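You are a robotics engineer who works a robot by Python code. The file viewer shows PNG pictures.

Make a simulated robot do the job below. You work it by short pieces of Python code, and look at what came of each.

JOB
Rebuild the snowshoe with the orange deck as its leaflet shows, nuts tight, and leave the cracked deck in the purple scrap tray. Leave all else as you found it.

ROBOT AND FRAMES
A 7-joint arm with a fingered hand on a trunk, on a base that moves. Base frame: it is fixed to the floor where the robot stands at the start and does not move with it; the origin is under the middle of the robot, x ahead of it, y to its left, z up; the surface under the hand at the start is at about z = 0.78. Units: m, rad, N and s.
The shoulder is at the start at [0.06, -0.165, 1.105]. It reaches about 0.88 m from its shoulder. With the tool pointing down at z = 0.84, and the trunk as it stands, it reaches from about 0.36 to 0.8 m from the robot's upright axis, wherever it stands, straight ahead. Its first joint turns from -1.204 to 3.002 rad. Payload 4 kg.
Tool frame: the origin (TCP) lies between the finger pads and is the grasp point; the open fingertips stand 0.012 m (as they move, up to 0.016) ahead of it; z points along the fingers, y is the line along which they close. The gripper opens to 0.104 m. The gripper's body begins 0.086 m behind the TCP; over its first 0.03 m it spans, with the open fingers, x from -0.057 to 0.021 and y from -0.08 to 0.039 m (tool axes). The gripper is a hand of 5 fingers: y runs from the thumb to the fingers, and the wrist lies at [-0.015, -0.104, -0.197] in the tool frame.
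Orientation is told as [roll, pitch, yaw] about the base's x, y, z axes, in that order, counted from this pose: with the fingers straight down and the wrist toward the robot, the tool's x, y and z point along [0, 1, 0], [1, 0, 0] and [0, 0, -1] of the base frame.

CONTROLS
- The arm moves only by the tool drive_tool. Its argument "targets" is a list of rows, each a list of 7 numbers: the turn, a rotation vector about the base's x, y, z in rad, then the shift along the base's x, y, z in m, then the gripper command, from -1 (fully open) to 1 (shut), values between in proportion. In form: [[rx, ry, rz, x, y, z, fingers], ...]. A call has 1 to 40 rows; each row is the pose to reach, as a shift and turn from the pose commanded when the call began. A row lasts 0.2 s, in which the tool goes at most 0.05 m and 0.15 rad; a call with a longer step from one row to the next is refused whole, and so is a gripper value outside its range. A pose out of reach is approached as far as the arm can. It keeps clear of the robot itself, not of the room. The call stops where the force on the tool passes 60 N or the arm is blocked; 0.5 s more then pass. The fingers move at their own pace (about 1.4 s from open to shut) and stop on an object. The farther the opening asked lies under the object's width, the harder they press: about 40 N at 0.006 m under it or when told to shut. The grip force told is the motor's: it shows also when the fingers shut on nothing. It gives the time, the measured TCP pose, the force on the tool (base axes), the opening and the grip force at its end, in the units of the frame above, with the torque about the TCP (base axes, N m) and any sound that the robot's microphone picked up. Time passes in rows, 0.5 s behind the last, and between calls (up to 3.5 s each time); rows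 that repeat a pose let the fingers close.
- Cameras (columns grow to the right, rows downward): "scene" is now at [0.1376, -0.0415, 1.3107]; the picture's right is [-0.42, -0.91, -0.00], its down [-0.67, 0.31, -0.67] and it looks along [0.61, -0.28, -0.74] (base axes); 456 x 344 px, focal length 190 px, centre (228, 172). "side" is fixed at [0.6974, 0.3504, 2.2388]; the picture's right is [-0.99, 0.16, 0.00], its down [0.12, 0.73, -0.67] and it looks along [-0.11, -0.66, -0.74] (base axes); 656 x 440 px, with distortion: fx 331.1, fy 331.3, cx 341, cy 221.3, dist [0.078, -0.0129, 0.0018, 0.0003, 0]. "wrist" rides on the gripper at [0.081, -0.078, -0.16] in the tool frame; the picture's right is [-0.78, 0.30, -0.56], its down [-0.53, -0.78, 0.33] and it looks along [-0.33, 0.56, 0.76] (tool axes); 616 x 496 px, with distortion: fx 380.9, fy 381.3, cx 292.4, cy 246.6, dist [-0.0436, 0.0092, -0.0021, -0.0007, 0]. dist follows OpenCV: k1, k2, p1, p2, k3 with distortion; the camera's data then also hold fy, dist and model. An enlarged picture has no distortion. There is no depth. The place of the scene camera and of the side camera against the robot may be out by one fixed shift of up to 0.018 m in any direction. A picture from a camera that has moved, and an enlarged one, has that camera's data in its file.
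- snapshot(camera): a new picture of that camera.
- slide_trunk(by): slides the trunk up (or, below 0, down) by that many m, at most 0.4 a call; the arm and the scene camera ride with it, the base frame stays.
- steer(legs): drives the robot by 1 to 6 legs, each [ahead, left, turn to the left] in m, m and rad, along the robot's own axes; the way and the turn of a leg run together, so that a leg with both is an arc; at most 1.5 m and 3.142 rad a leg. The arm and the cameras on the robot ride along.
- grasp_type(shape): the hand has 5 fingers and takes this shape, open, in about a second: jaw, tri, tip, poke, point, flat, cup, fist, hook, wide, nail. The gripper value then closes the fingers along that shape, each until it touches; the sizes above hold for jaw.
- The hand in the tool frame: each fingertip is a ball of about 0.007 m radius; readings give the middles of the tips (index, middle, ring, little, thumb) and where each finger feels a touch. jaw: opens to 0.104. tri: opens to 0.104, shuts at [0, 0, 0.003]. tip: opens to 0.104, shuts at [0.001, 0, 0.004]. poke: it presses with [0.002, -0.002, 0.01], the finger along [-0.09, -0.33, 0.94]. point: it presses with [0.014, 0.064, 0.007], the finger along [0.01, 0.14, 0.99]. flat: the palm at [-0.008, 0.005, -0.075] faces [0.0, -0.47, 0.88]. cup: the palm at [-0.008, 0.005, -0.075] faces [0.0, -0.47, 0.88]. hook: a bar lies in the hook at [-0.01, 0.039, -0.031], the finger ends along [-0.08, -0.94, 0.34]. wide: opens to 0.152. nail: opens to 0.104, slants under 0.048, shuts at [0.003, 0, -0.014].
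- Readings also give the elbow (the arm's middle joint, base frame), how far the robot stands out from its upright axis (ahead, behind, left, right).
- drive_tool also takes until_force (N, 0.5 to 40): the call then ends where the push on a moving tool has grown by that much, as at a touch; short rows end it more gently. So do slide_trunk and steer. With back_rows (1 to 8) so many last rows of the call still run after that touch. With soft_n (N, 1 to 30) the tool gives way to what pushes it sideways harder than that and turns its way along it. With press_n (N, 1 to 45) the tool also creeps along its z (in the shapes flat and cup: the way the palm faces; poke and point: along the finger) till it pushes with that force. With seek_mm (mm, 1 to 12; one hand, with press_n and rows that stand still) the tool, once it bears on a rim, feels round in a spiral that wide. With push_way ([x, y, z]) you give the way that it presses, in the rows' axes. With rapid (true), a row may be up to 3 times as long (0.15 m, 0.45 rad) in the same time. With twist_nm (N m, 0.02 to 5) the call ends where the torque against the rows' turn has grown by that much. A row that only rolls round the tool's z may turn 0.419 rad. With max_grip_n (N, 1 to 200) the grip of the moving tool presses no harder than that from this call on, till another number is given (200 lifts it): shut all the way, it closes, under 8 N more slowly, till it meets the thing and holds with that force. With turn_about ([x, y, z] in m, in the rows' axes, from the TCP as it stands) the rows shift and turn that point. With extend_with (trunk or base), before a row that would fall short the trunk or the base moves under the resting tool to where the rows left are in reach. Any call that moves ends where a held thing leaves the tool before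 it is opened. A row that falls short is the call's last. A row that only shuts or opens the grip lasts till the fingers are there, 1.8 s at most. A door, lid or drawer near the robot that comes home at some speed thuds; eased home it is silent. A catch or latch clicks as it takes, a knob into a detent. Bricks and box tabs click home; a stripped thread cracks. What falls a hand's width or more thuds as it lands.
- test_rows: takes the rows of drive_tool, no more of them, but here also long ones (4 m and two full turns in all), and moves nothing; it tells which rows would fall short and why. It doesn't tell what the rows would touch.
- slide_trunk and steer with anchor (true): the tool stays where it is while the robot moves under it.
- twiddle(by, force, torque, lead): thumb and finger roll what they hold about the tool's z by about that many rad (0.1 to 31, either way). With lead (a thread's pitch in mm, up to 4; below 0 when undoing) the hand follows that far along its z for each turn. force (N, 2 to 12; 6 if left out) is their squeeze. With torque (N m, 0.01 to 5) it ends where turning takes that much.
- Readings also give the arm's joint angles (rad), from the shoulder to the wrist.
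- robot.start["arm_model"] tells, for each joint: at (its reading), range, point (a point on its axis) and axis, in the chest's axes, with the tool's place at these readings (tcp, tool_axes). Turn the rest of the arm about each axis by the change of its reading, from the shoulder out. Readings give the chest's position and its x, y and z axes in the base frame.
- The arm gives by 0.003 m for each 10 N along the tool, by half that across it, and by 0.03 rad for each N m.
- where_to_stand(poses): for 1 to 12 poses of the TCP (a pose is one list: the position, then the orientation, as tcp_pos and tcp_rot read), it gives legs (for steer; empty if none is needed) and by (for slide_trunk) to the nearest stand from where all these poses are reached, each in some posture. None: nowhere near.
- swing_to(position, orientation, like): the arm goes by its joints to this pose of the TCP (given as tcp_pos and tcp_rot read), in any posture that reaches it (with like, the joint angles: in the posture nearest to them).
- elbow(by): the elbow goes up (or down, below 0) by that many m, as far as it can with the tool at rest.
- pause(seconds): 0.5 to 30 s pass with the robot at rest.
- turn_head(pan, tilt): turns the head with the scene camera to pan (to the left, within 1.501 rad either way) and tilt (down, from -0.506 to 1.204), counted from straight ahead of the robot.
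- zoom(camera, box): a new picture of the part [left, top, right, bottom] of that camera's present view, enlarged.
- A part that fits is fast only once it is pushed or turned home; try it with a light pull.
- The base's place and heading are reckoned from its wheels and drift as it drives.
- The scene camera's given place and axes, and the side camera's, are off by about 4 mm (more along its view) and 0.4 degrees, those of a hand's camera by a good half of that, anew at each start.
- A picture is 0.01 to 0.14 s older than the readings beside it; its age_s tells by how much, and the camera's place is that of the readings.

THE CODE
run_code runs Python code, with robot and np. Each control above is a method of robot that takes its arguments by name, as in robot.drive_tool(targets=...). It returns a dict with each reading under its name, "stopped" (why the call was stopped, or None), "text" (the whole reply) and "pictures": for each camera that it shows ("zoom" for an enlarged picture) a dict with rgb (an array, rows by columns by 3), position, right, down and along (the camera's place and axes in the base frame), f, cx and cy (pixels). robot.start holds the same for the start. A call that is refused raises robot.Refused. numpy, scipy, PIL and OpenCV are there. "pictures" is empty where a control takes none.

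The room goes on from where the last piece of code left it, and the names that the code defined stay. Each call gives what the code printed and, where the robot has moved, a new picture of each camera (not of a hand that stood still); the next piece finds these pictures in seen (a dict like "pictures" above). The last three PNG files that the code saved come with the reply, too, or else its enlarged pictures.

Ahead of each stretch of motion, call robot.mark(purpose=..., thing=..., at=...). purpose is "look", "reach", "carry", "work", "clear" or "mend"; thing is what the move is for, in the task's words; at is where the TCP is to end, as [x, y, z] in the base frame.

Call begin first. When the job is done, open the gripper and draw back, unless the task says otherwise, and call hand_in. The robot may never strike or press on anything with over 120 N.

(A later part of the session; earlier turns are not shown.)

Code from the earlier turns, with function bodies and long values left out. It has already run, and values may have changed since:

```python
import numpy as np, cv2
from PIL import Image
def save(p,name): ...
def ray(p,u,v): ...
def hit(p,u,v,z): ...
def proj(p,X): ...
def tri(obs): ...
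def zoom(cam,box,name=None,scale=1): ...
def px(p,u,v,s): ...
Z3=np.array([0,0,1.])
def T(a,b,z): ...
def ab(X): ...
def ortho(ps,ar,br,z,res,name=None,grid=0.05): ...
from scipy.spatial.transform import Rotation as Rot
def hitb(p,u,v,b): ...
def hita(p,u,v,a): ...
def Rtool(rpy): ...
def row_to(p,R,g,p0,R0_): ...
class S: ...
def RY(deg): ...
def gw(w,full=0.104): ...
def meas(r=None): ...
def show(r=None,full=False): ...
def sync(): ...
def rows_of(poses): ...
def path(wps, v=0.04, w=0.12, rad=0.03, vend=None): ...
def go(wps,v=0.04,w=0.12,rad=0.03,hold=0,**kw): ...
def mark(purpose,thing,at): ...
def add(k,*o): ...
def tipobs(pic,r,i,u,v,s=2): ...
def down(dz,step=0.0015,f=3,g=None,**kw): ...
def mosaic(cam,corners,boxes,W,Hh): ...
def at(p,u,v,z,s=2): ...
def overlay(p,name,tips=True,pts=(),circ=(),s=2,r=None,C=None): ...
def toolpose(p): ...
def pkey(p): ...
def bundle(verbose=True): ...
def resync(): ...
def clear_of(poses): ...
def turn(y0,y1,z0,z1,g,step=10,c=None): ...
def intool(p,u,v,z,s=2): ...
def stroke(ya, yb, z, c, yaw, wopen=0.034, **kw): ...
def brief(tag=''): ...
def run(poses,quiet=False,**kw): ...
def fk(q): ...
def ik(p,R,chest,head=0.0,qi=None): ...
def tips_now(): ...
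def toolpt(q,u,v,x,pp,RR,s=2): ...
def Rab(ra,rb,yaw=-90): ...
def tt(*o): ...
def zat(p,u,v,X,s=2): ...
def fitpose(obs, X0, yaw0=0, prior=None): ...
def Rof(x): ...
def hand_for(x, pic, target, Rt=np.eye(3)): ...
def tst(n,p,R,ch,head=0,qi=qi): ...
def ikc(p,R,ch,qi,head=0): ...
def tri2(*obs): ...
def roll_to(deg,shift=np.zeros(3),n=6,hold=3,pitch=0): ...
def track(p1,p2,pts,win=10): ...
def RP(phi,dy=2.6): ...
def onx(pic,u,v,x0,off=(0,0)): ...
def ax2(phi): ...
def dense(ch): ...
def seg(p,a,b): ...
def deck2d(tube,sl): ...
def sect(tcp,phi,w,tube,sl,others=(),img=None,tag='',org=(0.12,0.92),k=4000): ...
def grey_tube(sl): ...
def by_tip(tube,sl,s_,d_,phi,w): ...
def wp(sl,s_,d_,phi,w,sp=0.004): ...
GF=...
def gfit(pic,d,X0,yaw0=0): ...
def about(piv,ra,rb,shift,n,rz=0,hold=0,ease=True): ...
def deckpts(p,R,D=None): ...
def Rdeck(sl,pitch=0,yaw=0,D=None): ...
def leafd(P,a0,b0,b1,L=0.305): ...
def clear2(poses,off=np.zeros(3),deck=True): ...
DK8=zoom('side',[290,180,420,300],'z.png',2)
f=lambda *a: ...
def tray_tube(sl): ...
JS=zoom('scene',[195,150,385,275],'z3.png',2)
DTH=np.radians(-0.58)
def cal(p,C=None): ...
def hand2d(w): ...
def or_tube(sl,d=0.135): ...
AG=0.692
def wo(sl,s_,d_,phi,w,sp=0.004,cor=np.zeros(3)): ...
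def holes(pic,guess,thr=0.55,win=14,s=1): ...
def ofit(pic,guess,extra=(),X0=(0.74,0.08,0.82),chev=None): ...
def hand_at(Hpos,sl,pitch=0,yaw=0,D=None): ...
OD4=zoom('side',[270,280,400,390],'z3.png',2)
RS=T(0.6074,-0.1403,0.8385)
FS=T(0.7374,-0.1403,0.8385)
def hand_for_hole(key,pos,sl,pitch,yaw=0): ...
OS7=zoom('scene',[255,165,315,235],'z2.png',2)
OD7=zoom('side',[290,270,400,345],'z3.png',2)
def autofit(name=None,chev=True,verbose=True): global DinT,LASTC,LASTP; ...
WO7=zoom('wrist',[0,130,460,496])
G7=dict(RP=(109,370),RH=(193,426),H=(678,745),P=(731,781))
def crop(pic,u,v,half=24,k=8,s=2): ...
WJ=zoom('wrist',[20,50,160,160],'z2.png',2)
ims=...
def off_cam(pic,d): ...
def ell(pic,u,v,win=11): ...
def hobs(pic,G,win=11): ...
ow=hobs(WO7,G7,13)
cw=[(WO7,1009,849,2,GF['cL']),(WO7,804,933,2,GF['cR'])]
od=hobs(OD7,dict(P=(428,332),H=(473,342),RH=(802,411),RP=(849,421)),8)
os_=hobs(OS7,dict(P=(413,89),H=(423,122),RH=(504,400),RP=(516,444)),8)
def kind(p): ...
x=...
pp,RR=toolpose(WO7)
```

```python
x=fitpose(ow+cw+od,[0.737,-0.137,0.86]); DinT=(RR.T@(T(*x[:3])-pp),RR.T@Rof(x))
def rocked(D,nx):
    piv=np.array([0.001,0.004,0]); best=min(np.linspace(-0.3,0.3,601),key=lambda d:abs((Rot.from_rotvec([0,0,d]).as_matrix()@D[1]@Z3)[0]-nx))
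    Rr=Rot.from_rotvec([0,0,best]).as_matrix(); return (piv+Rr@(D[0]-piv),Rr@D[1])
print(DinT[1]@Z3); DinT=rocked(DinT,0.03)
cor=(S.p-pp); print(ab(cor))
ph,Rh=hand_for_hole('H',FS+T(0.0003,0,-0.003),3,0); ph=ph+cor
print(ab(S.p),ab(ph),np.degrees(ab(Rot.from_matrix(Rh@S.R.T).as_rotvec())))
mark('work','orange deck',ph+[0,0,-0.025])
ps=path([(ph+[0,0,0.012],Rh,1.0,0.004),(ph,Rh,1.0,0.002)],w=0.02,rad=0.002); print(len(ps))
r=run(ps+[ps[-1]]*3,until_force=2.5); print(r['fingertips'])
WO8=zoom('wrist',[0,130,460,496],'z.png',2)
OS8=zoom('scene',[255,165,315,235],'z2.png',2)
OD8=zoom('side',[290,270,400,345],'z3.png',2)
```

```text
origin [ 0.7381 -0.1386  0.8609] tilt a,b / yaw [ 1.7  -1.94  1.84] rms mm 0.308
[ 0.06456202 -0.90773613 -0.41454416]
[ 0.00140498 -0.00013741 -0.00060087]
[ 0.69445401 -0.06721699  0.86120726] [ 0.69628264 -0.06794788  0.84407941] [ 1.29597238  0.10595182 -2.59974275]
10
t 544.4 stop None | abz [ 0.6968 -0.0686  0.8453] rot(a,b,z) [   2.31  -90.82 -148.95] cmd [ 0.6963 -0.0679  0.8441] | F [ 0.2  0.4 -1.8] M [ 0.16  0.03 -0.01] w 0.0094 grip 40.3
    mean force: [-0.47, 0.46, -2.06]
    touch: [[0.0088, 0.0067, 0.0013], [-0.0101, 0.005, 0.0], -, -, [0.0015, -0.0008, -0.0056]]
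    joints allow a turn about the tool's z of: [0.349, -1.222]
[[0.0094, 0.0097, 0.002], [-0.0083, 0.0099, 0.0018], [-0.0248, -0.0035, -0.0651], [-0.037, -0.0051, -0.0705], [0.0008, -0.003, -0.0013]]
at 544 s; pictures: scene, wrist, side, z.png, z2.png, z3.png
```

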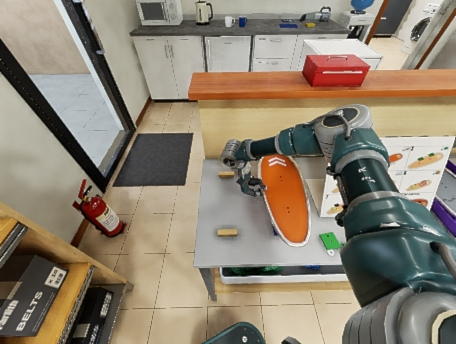

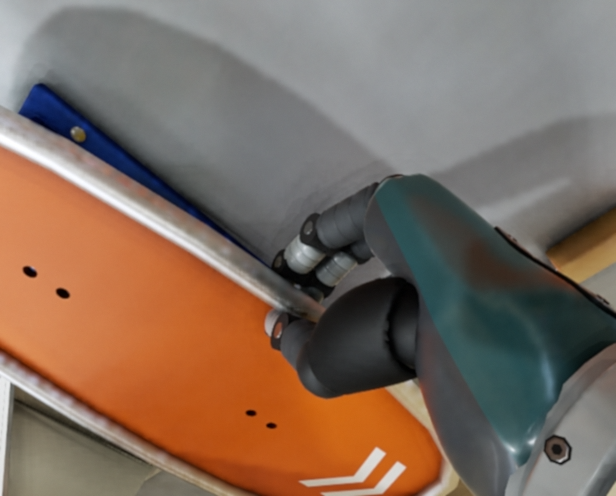

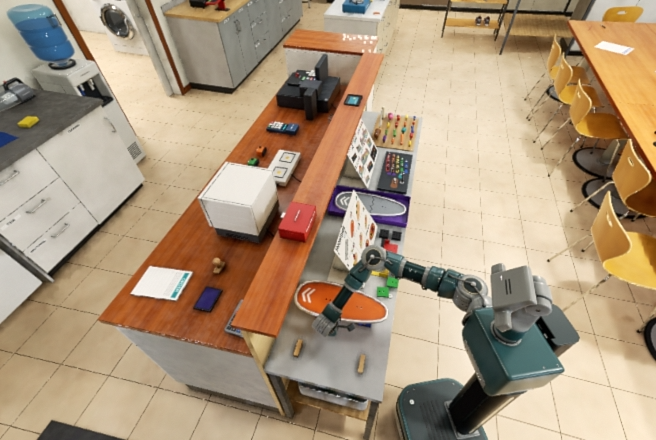

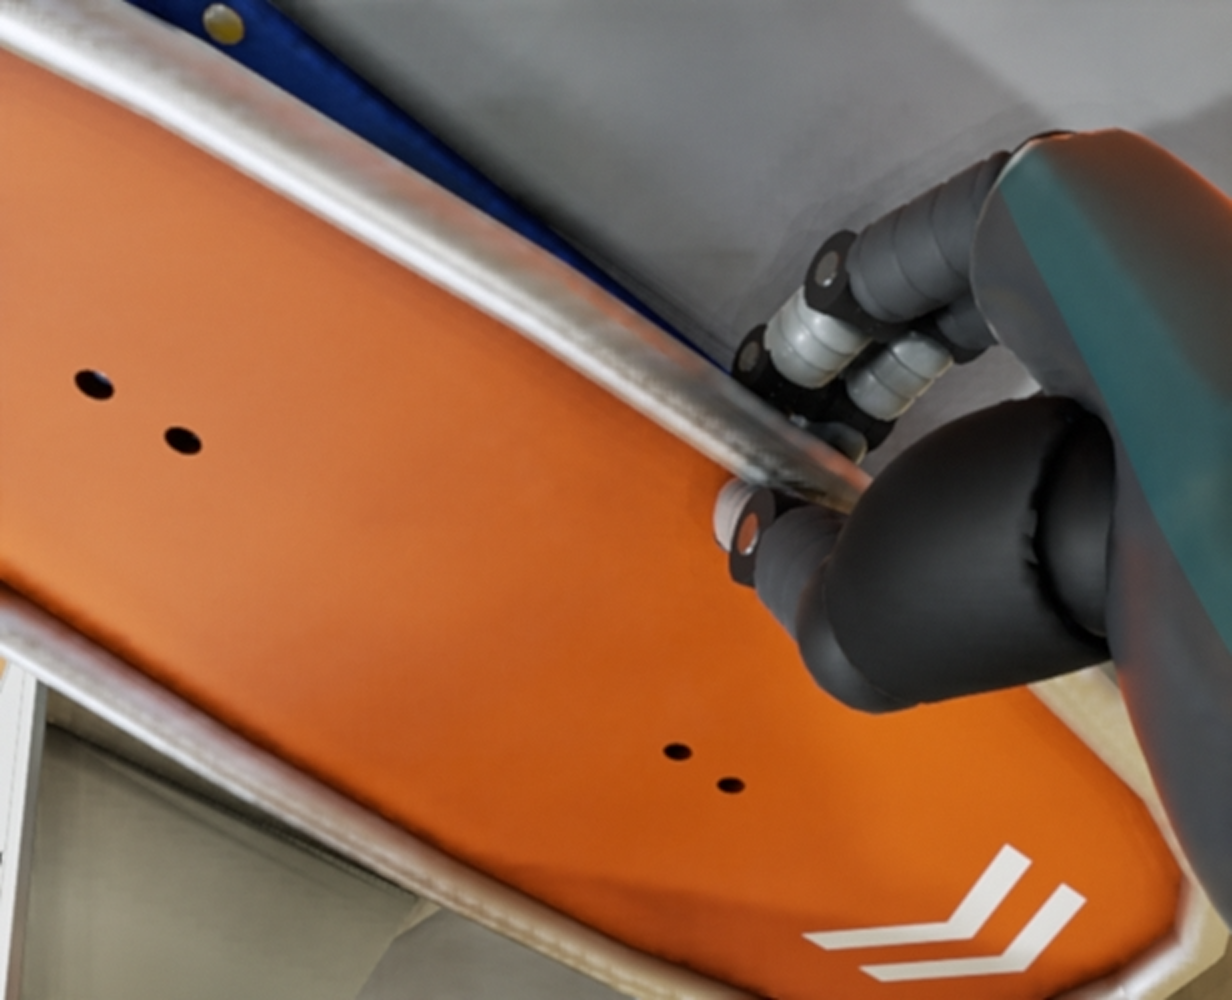

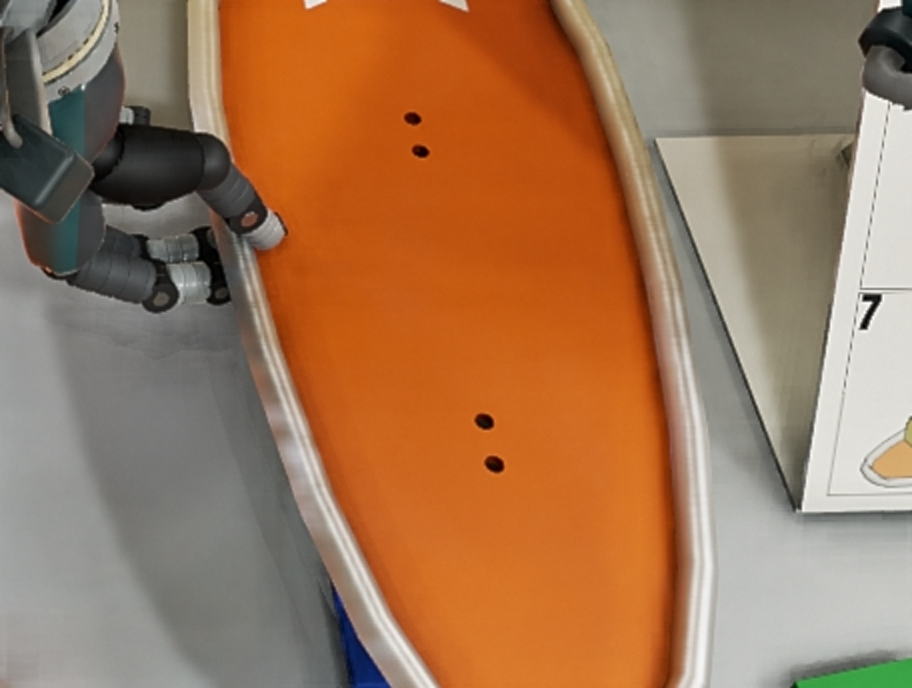

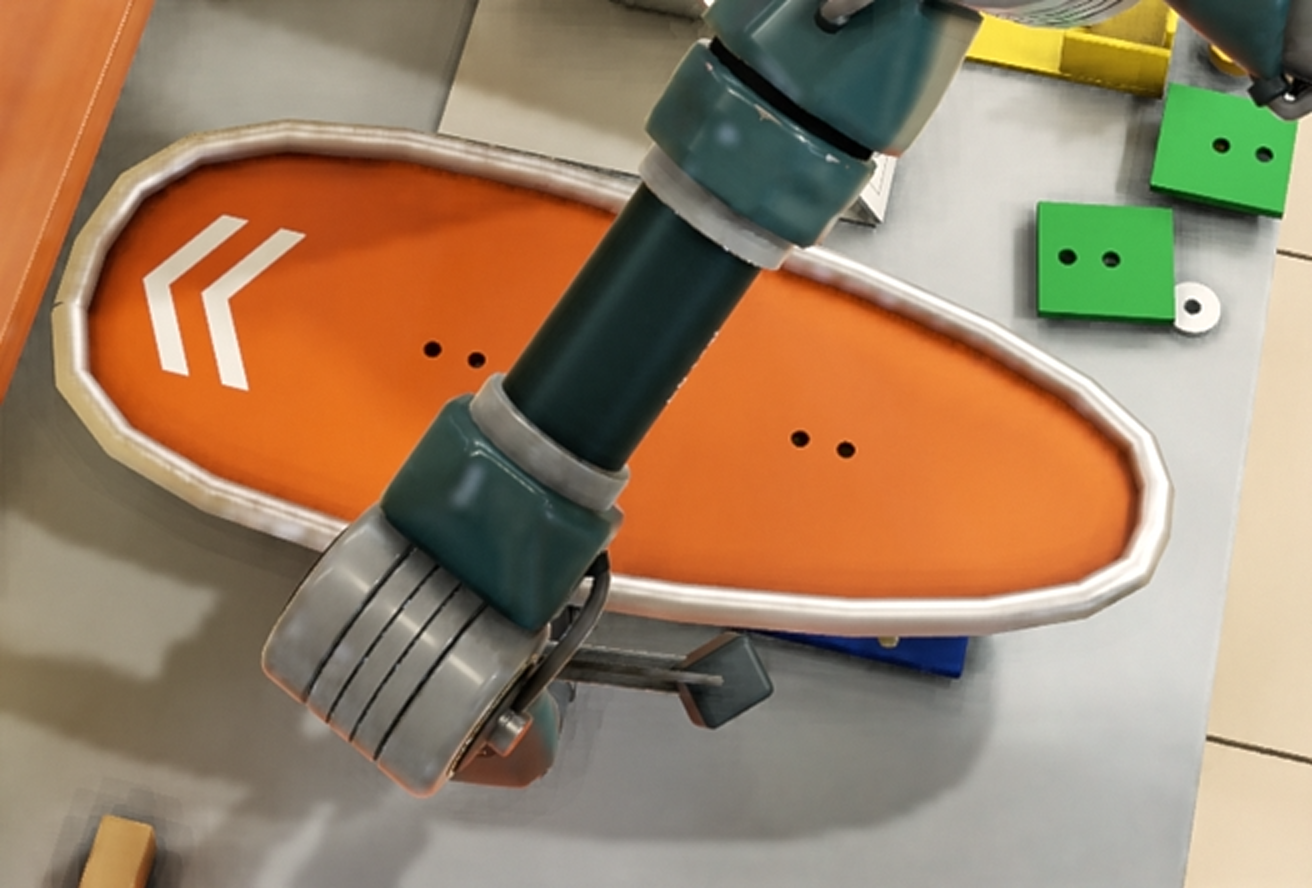

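```python
def jointfit(Gw,Cw,Gd,Gs,X0=(0.7378,-0.14,0.843),show_=True):
    global WOn,ODn,OSn
    WOn=zoom('wrist',[0,130,460,496]); ODn=zoom('side',[290,270,400,345]); OSn=zoom('scene',[255,165,315,235])
    ow=hobs(WOn,Gw,13); cw=[(WOn,u,v,2,GF[k]) for k,(u,v) in Cw.items()]; od=hobs(ODn,Gd,8); os_=hobs(OSn,Gs,8)
    for nm,o in dict(w=ow+cw,all=ow+cw+od+os_).items():
        x=fitpose(o,list(X0)); print('   ',nm,[np.round(1000*ab(T(*x[:3])+Rof(x)@T(*(GF[k]+[0,0,-0.005]))-X),1) for k,X in(('H',FS),('RH',RS))])
    return x
x=jointfit(dict(RP=(94,384),RH=(183,440),H=(677,751),P=(730,785)),dict(cL=(1008,844),cR=(802,934)),dict(P=(432,349),H=(476,360),RH=(800,438),RP=(846,450)),dict(P=(412,118),H=(420,151),RH=(485,421),RP=(494,464)))
print('screw',f(WOn,223,23,0.789))
a=zoom('side',[320,292,336,306]); b=zoom('side',[351,299,367,313])
Image.fromarray(np.hstack([np.uint8(255*(k['rgb']/255.)**0.5) for k in (a,b)])).save('z.png')
```

```text
origin [ 0.7377 -0.141   0.8427] tilt a,b / yaw [ 1.84 -0.45 -0.83] rms mm 0.076
    w [array([ 0.4, -0.6, -0.8]), array([ 0.4,  1.3, -1.8])]
origin [ 0.7381 -0.1408  0.843 ] tilt a,b / yaw [ 1.62 -0.02 -1.32] rms mm 0.371
    all [array([ 0.7, -0.4, -0.5]), array([ 0.7,  2.6, -0.5])]
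screw [ 0.5617 -0.0914  0.789 ]
at 544 s; pictures: z.png
```

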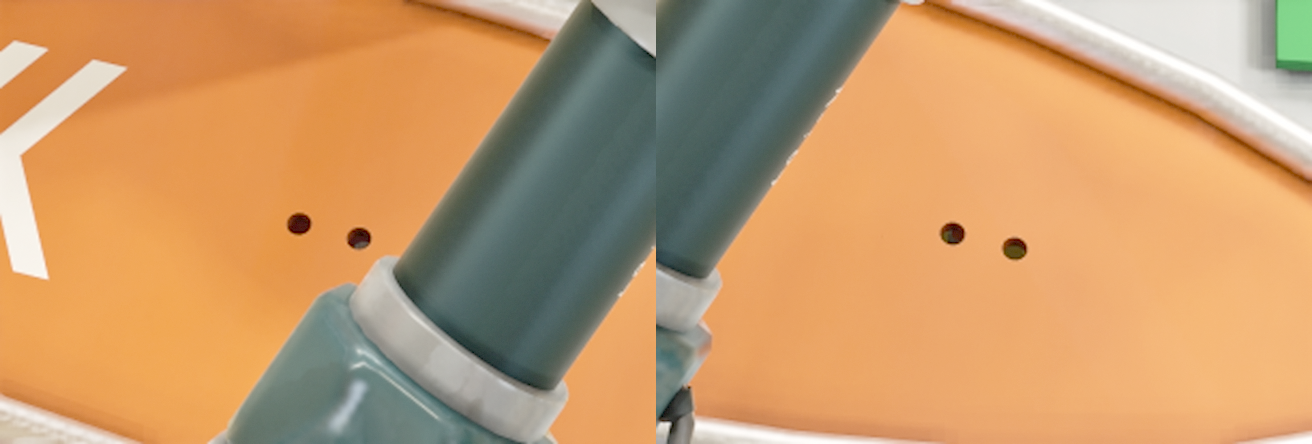

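```python
def peek(name='z.png'):
    a=zoom('side',[320,292,336,306]); b=zoom('side',[351,299,367,313]); ims=[]
    s1=zoom('scene',[275,172,291,188]); s2=zoom('scene',[281,201,297,217])
    for pic,X in ((a,FS),(b,RS),(s1,FS),(s2,RS)):
        u,v=proj(cal(pic),X+[0,0,0.003])[0]; k=12; half=24
        M=np.float32([[k,0,-(u-half)*k],[0,k,-(v-half)*k]]); im=cv2.warpAffine(pic['rgb'],M,(2*half*k,2*half*k),flags=cv2.INTER_CUBIC)
        im=np.uint8(255*(im/255.)**0.45).copy()
        c=[X+0.002*np.array([np.cos(t),np.sin(t),0]) for t in np.linspace(0,6.283,13)]
        for q_ in (proj(cal(pic),np.array(c))-[u-half,v-half])*k: cv2.circle(im,(int(q_[0]),int(q_[1])),1,(0,255,255),-1)
        ims.append(im)
    Image.fromarray(np.vstack([np.hstack(ims[:2]),np.hstack(ims[2:])])).save(name)
peek()
```

```text
at 544 s; pictures: z.png
```

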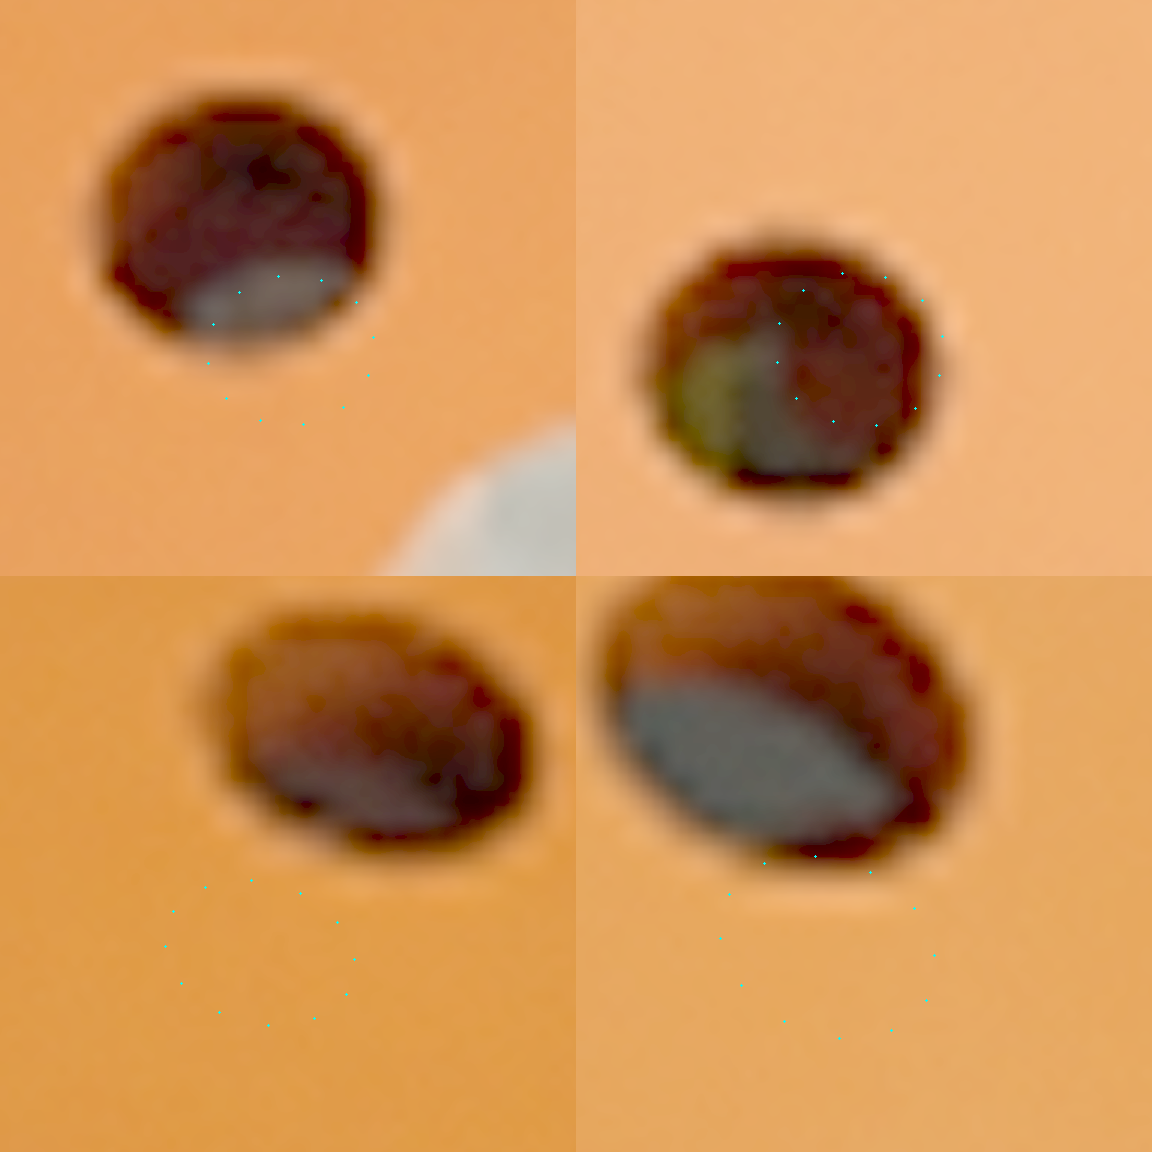

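```python
mid=(FS+RS)/2
ps=about(mid,0,0,T(-0.0016,0,-0.0005),4,rz=1.6,hold=1)
pe,Re,_=ps[-1]; ps+=[(pe-[0,0,0.0015*i],Re,1.0) for i in (1,2,3)]+[(pe-[0,0,0.0045],Re,1.0)]*3
r=run(ps,until_force=3); print(r['fingertips'])
WO9=zoom('wrist',[0,130,460,496],'z2.png',2); peek()
```

```text
t 546.8 stop None | abz [ 0.692  -0.0689  0.8393] rot(a,b,z) [   3.45  -89.79 -148.24] cmd [ 0.6927 -0.0673  0.8391] | F [-0.5 -0.4 -3.3] M [ 0.21  0.01 -0.02] w 0.0101 grip 39.7
    mean force: [-0.35, -0.36, -2.61]
    touch: [[0.0085, 0.0059, 0.0011], [-0.0092, 0.0059, -0.0002], -, -, [0.0, -0.0017, -0.0041]]
    joints allow a turn about the tool's z of: [0.349, -1.222]
[[0.007, 0.0107, 0.001], [-0.0092, 0.0099, 0.0014], [-0.0248, -0.0035, -0.0651], [-0.037, -0.0051, -0.0705], [-0.0004, -0.0042, 0.0002]]
at 547 s; pictures: scene, wrist, side, z2.png, z.png
```

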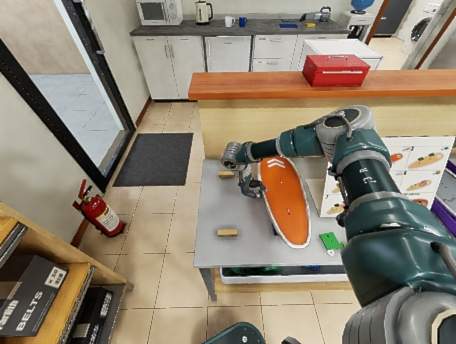

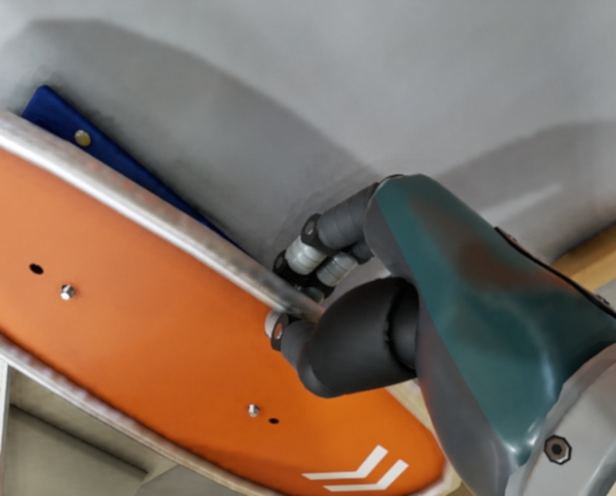

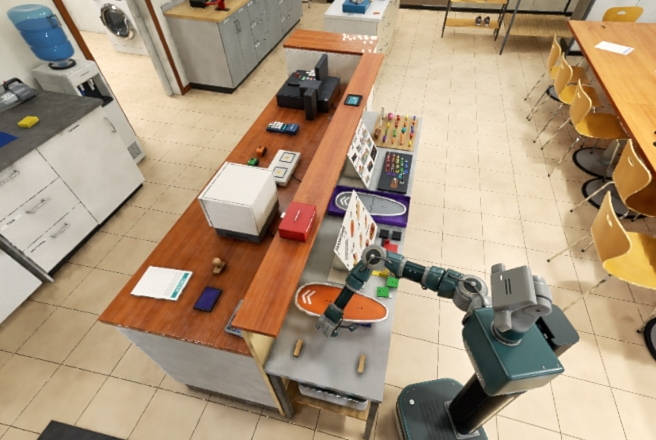

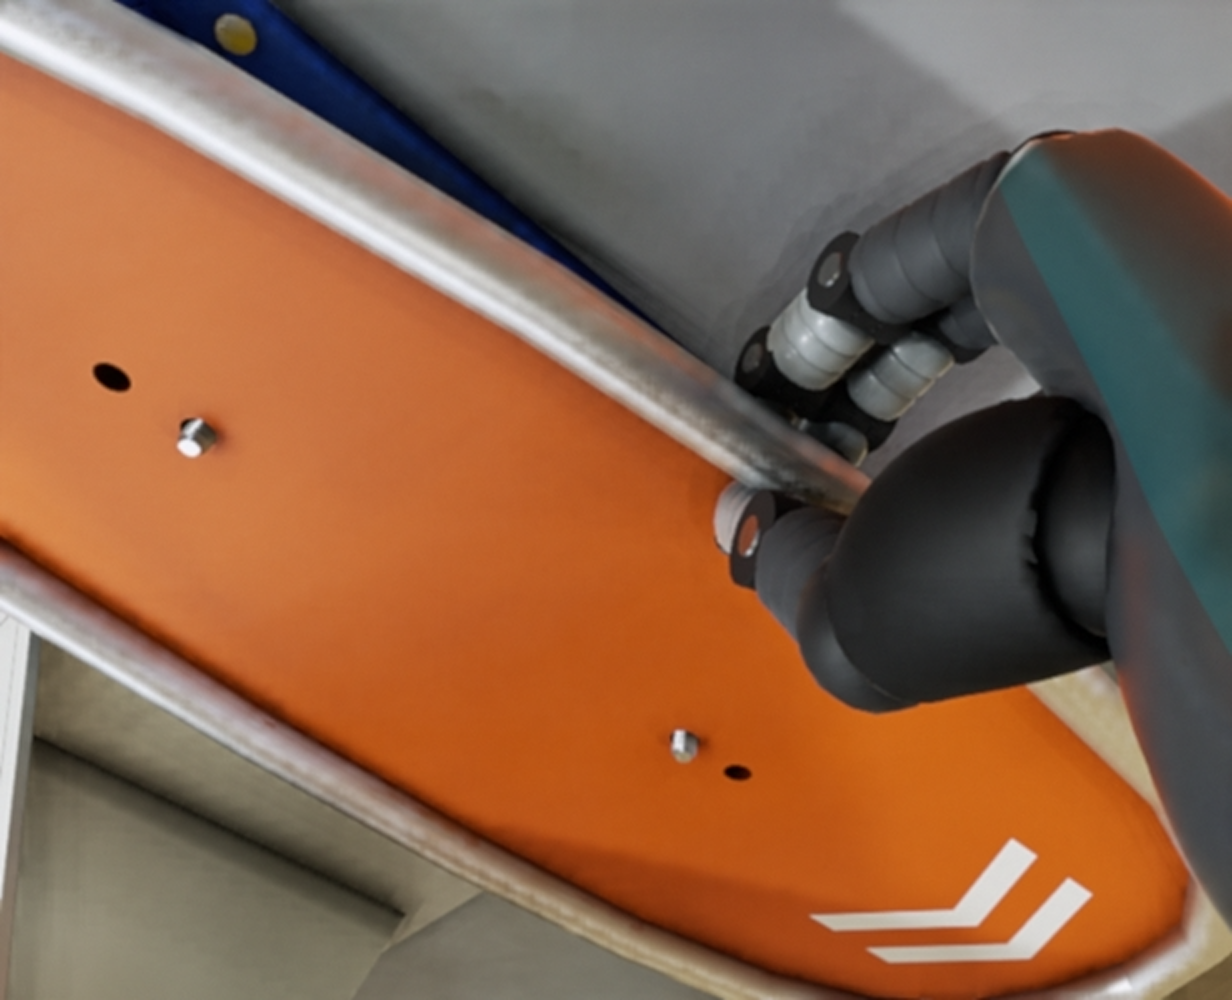

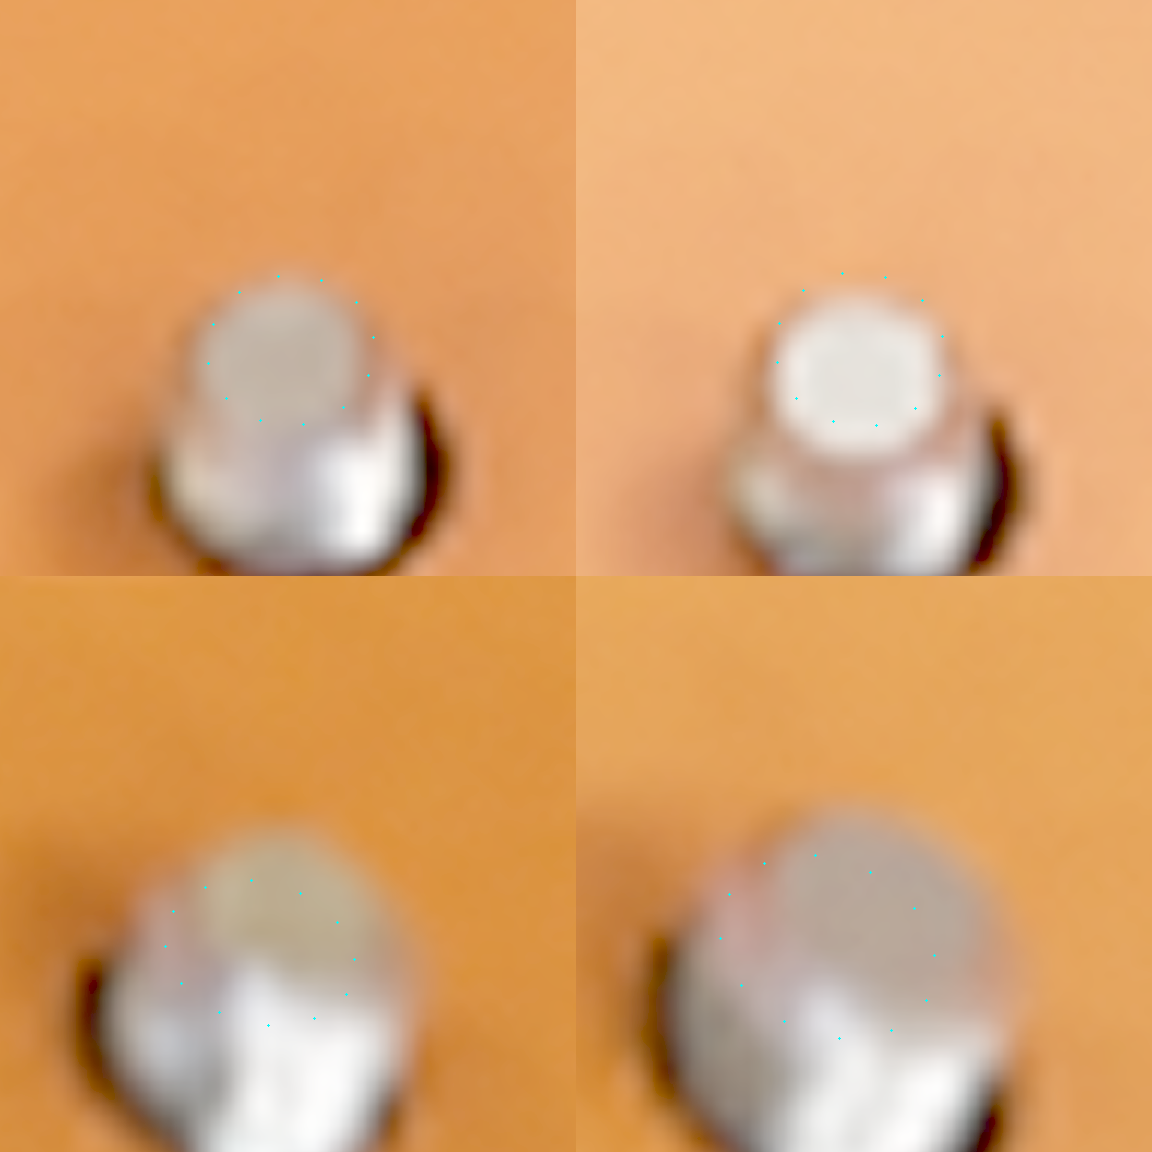

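```python
mark('work','orange deck',S.p-[0,0,0.021])
p0=S.p.copy(); ps=[(p0-[0,0,dz],S.R,1.0) for dz in (0.002,0.005,0.008,0.011,0.0135,0.016,0.018,0.0195,0.021)]
r=run(ps+[ps[-1]]*3,until_force=3); print(r['fingertips'])
WO9=zoom('wrist',[0,130,460,496],'z.png',2); OS9=zoom('scene',[235,150,335,265],'z2.png',2)
```

```text
t 548.3 stop stopped in row 5: the force on the tool changed by as much as was asked; the commanded pose now lies on the row's line, as far along as the tool got | abz [ 0.6928 -0.0678  0.8324] rot(a,b,z) [   3.36  -89.88 -148.21] cmd [ 0.6927 -0.0673  0.8324] | F [-0.4 -1.5 -3.2] M [ 0.19 -0.01 -0.07] w 0.0097 grip 40.3
    touch: [[0.0085, 0.0057, -0.0002], [-0.0081, 0.0055, -0.0007], -, -, [-0.0004, -0.0028, -0.0045]]
    joints allow a turn about the tool's z of: [0.349, -1.222]
    stopped in row 5: the force on the tool changed by as much as was asked; the commanded pose now lies on the row's line, as far along as the tool got
[[0.0077, 0.0091, 0.0026], [-0.0079, 0.0086, 0.0002], [-0.0248, -0.0035, -0.0651], [-0.037, -0.0051, -0.0705], [-0.0004, -0.0042, 0.0002]]
at 548 s; pictures: scene, wrist, side, z.png, z2.png
```

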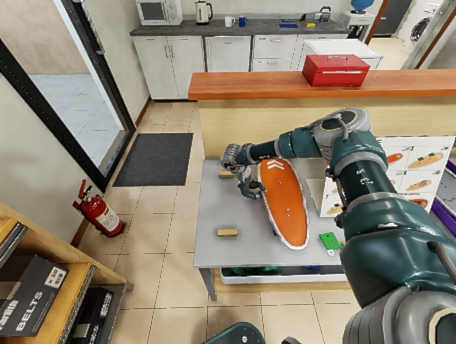

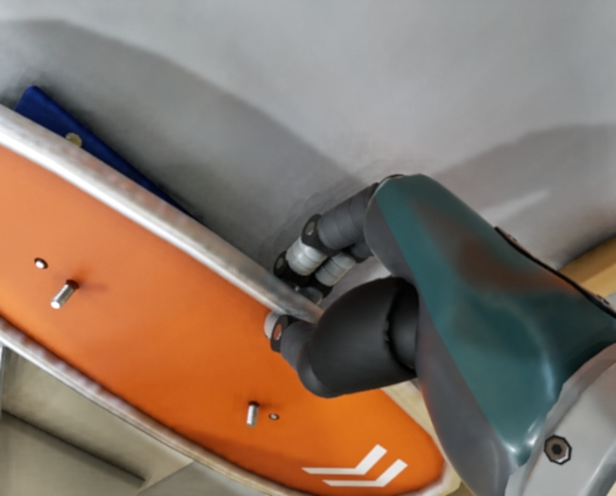

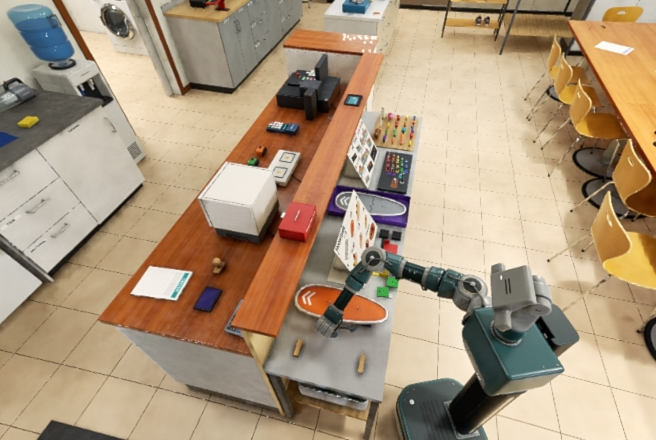

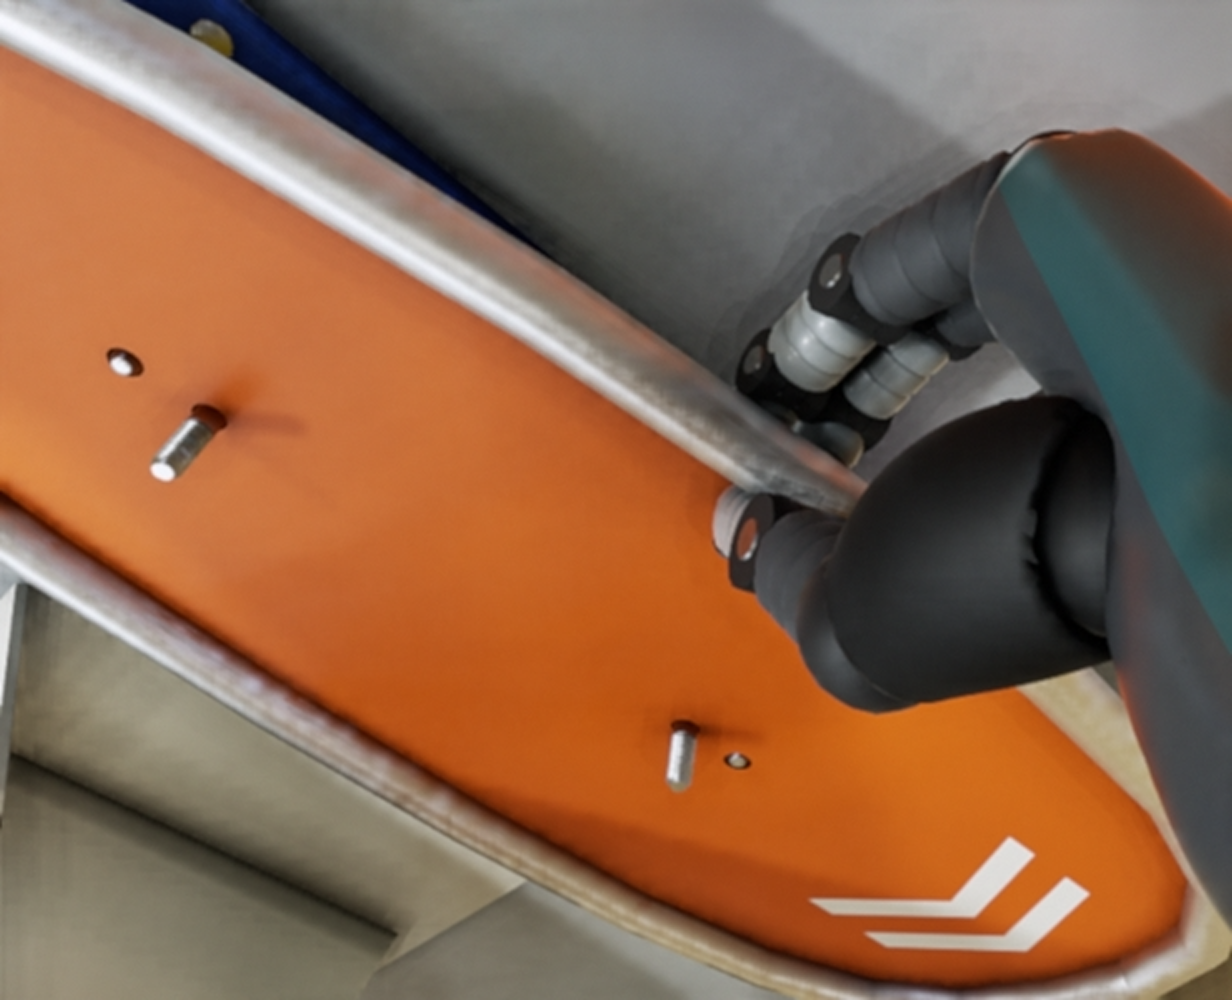

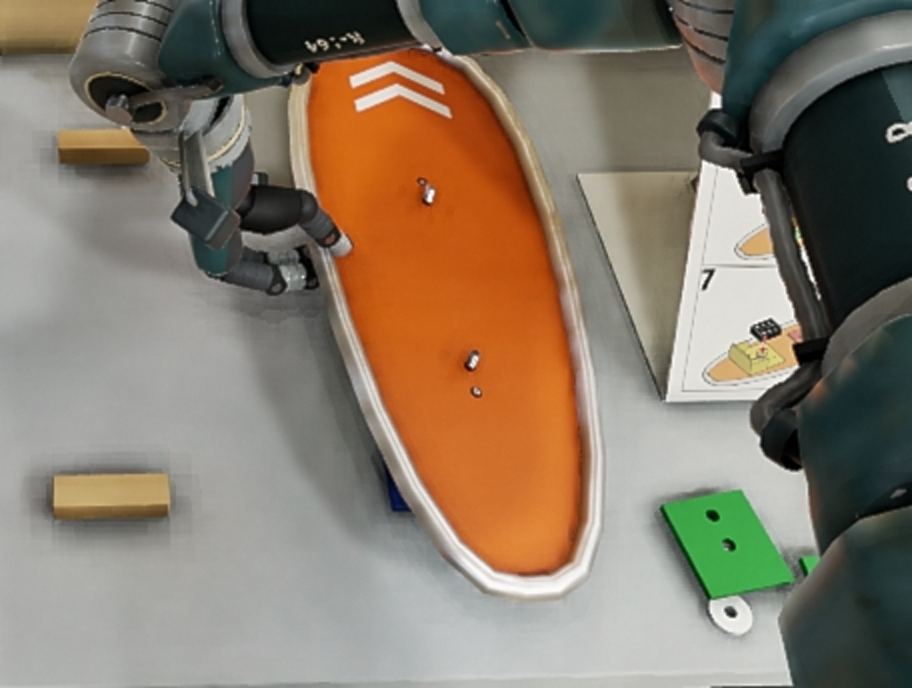

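```python
pp,RR=toolpose(WO9); cor=(S.p-(pp+meas()[0])/2); print(ab(cor),np.degrees(np.arccos(-S.R[2,2])),ab(S.p))
AG=0.6927
SEQR=[(3,0.013,0.0135,59,0.016),(1,0.007,0.0145,53,0.024),(0,-0.001,0.0165,45,0.032),(0,-0.013,0.0135,37,0.036),(0,-0.021,0.002,30,0.036)]
def wr(sl,s_,d_,phi,w,sp=0.005):
    t=by_tip(grey_tube(sl),sl,s_,d_,phi,w); return (T(AG,t[0],t[1])+cor,RP(phi,1.5),gw(w),sp)
for s in SEQR:
    tb=grey_tube(s[0]); print(s,np.round(by_tip(tb,*s),4),{k:float(v) for k,v in sect(by_tip(tb,*s),s[3],s[4],tb,s[0]).items()})
p0=S.p.copy()
r=run([(p0-[0,0,dz],S.R,1.0) for dz in (0.002,0.0045,0.007)])
wps=[wr(*s) for s in SEQR]; wps.append((wps[-1][0]+T(-0.005,0.0,0.035),RP(20,0),gw(0.036),0.015))
mark('clear','orange deck',wps[-1][0])
ps=path(wps,w=0.07,rad=0.004)
ps=[(p,R,gw(0.016+0.004*max(0,round(((1-g)/2*0.104-0.016)/0.004)))) for p,R,g in ps]; print(len(ps))
t=robot.test_rows(targets=rows_of(ps)); print(t['text'].split('\n')[0])
if 'every row' in t['text']:
    r=run(ps)
    WO9=zoom('wrist',[0,130,460,496],'z.png',2); OS9=zoom('scene',[235,150,385,275],'z2.png',2); OD9=zoom('side',[290,255,410,345],'z3.png',2)
```

```text
[-0.00063067  0.00069482  0.00038876] 62.51877836798203 [ 0.69265314 -0.06730925  0.83242941]
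(3, 0.013, 0.0135, 59, 0.016) [-0.0719  0.8229] {'mid-tube': 1.4, 'mid-plate': 0.5, 'table': 13.2, 'idx-tube': -3.8, 'idx-plate': -2.7, 'thumb-tube': 13.6, 'thumb-plate': 7.6}
(1, 0.007, 0.0145, 53, 0.024) [-0.0702  0.8207] {'mid-tube': 0.7, 'mid-plate': 1.5, 'table': 12.6, 'idx-tube': -2.5, 'idx-plate': -1.3, 'thumb-tube': 18.7, 'thumb-plate': 11.0}
(0, -0.001, 0.0165, 45, 0.032) [-0.0677  0.8179] {'mid-tube': 2.5, 'mid-plate': 3.5, 'table': 10.8, 'idx-tube': 1.3, 'idx-plate': 2.7, 'thumb-tube': 21.3, 'thumb-plate': 10.8}
(0, -0.013, 0.0135, 37, 0.036) [-0.0598  0.8199] {'mid-tube': 4.7, 'mid-plate': 7.1, 'table': 13.8, 'idx-tube': 4.7, 'idx-plate': 7.1, 'thumb-tube': 17.8, 'thumb-plate': 11.3}
(0, -0.021, 0.002, 30, 0.036) [-0.0538  0.8291] {'mid-tube': 7.1, 'mid-plate': 12.1, 'table': 25.3, 'idx-tube': 7.1, 'idx-plate': 12.1, 'thumb-tube': 18.2, 'thumb-plate': 17.6}
t 549.3 stop None | abz [ 0.6935 -0.0686  0.8268] rot(a,b,z) [   3.47  -89.83 -148.32] cmd [ 0.6927 -0.0673  0.8254] | F [-0.8 -3.  -3.6] M [ 0.17 -0.02 -0.02] w 0.0096 grip 39.9
    touch: [[0.0076, 0.0046, 0.0004], [-0.0071, 0.0047, 0.0001], -, -, [-0.0001, -0.0029, -0.0035]]
    joints allow a turn about the tool's z of: [0.349, -1.222]
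13
every row is in reach
t 553.1 stop None | abz [ 0.6867 -0.0533  0.8646] rot(a,b,z) [ -0.33  31.33 177.21] cmd [ 0.6871 -0.0531  0.8645] | F [ 0.6  0.9 -0.1] M [-0.02 -0.03  0.02] w 0.035 grip 0.0
    joints allow a turn about the tool's z of: [0.349, -5.585]
at 553 s; pictures: scene, wrist, side, z.png, z2.png, z3.png
```

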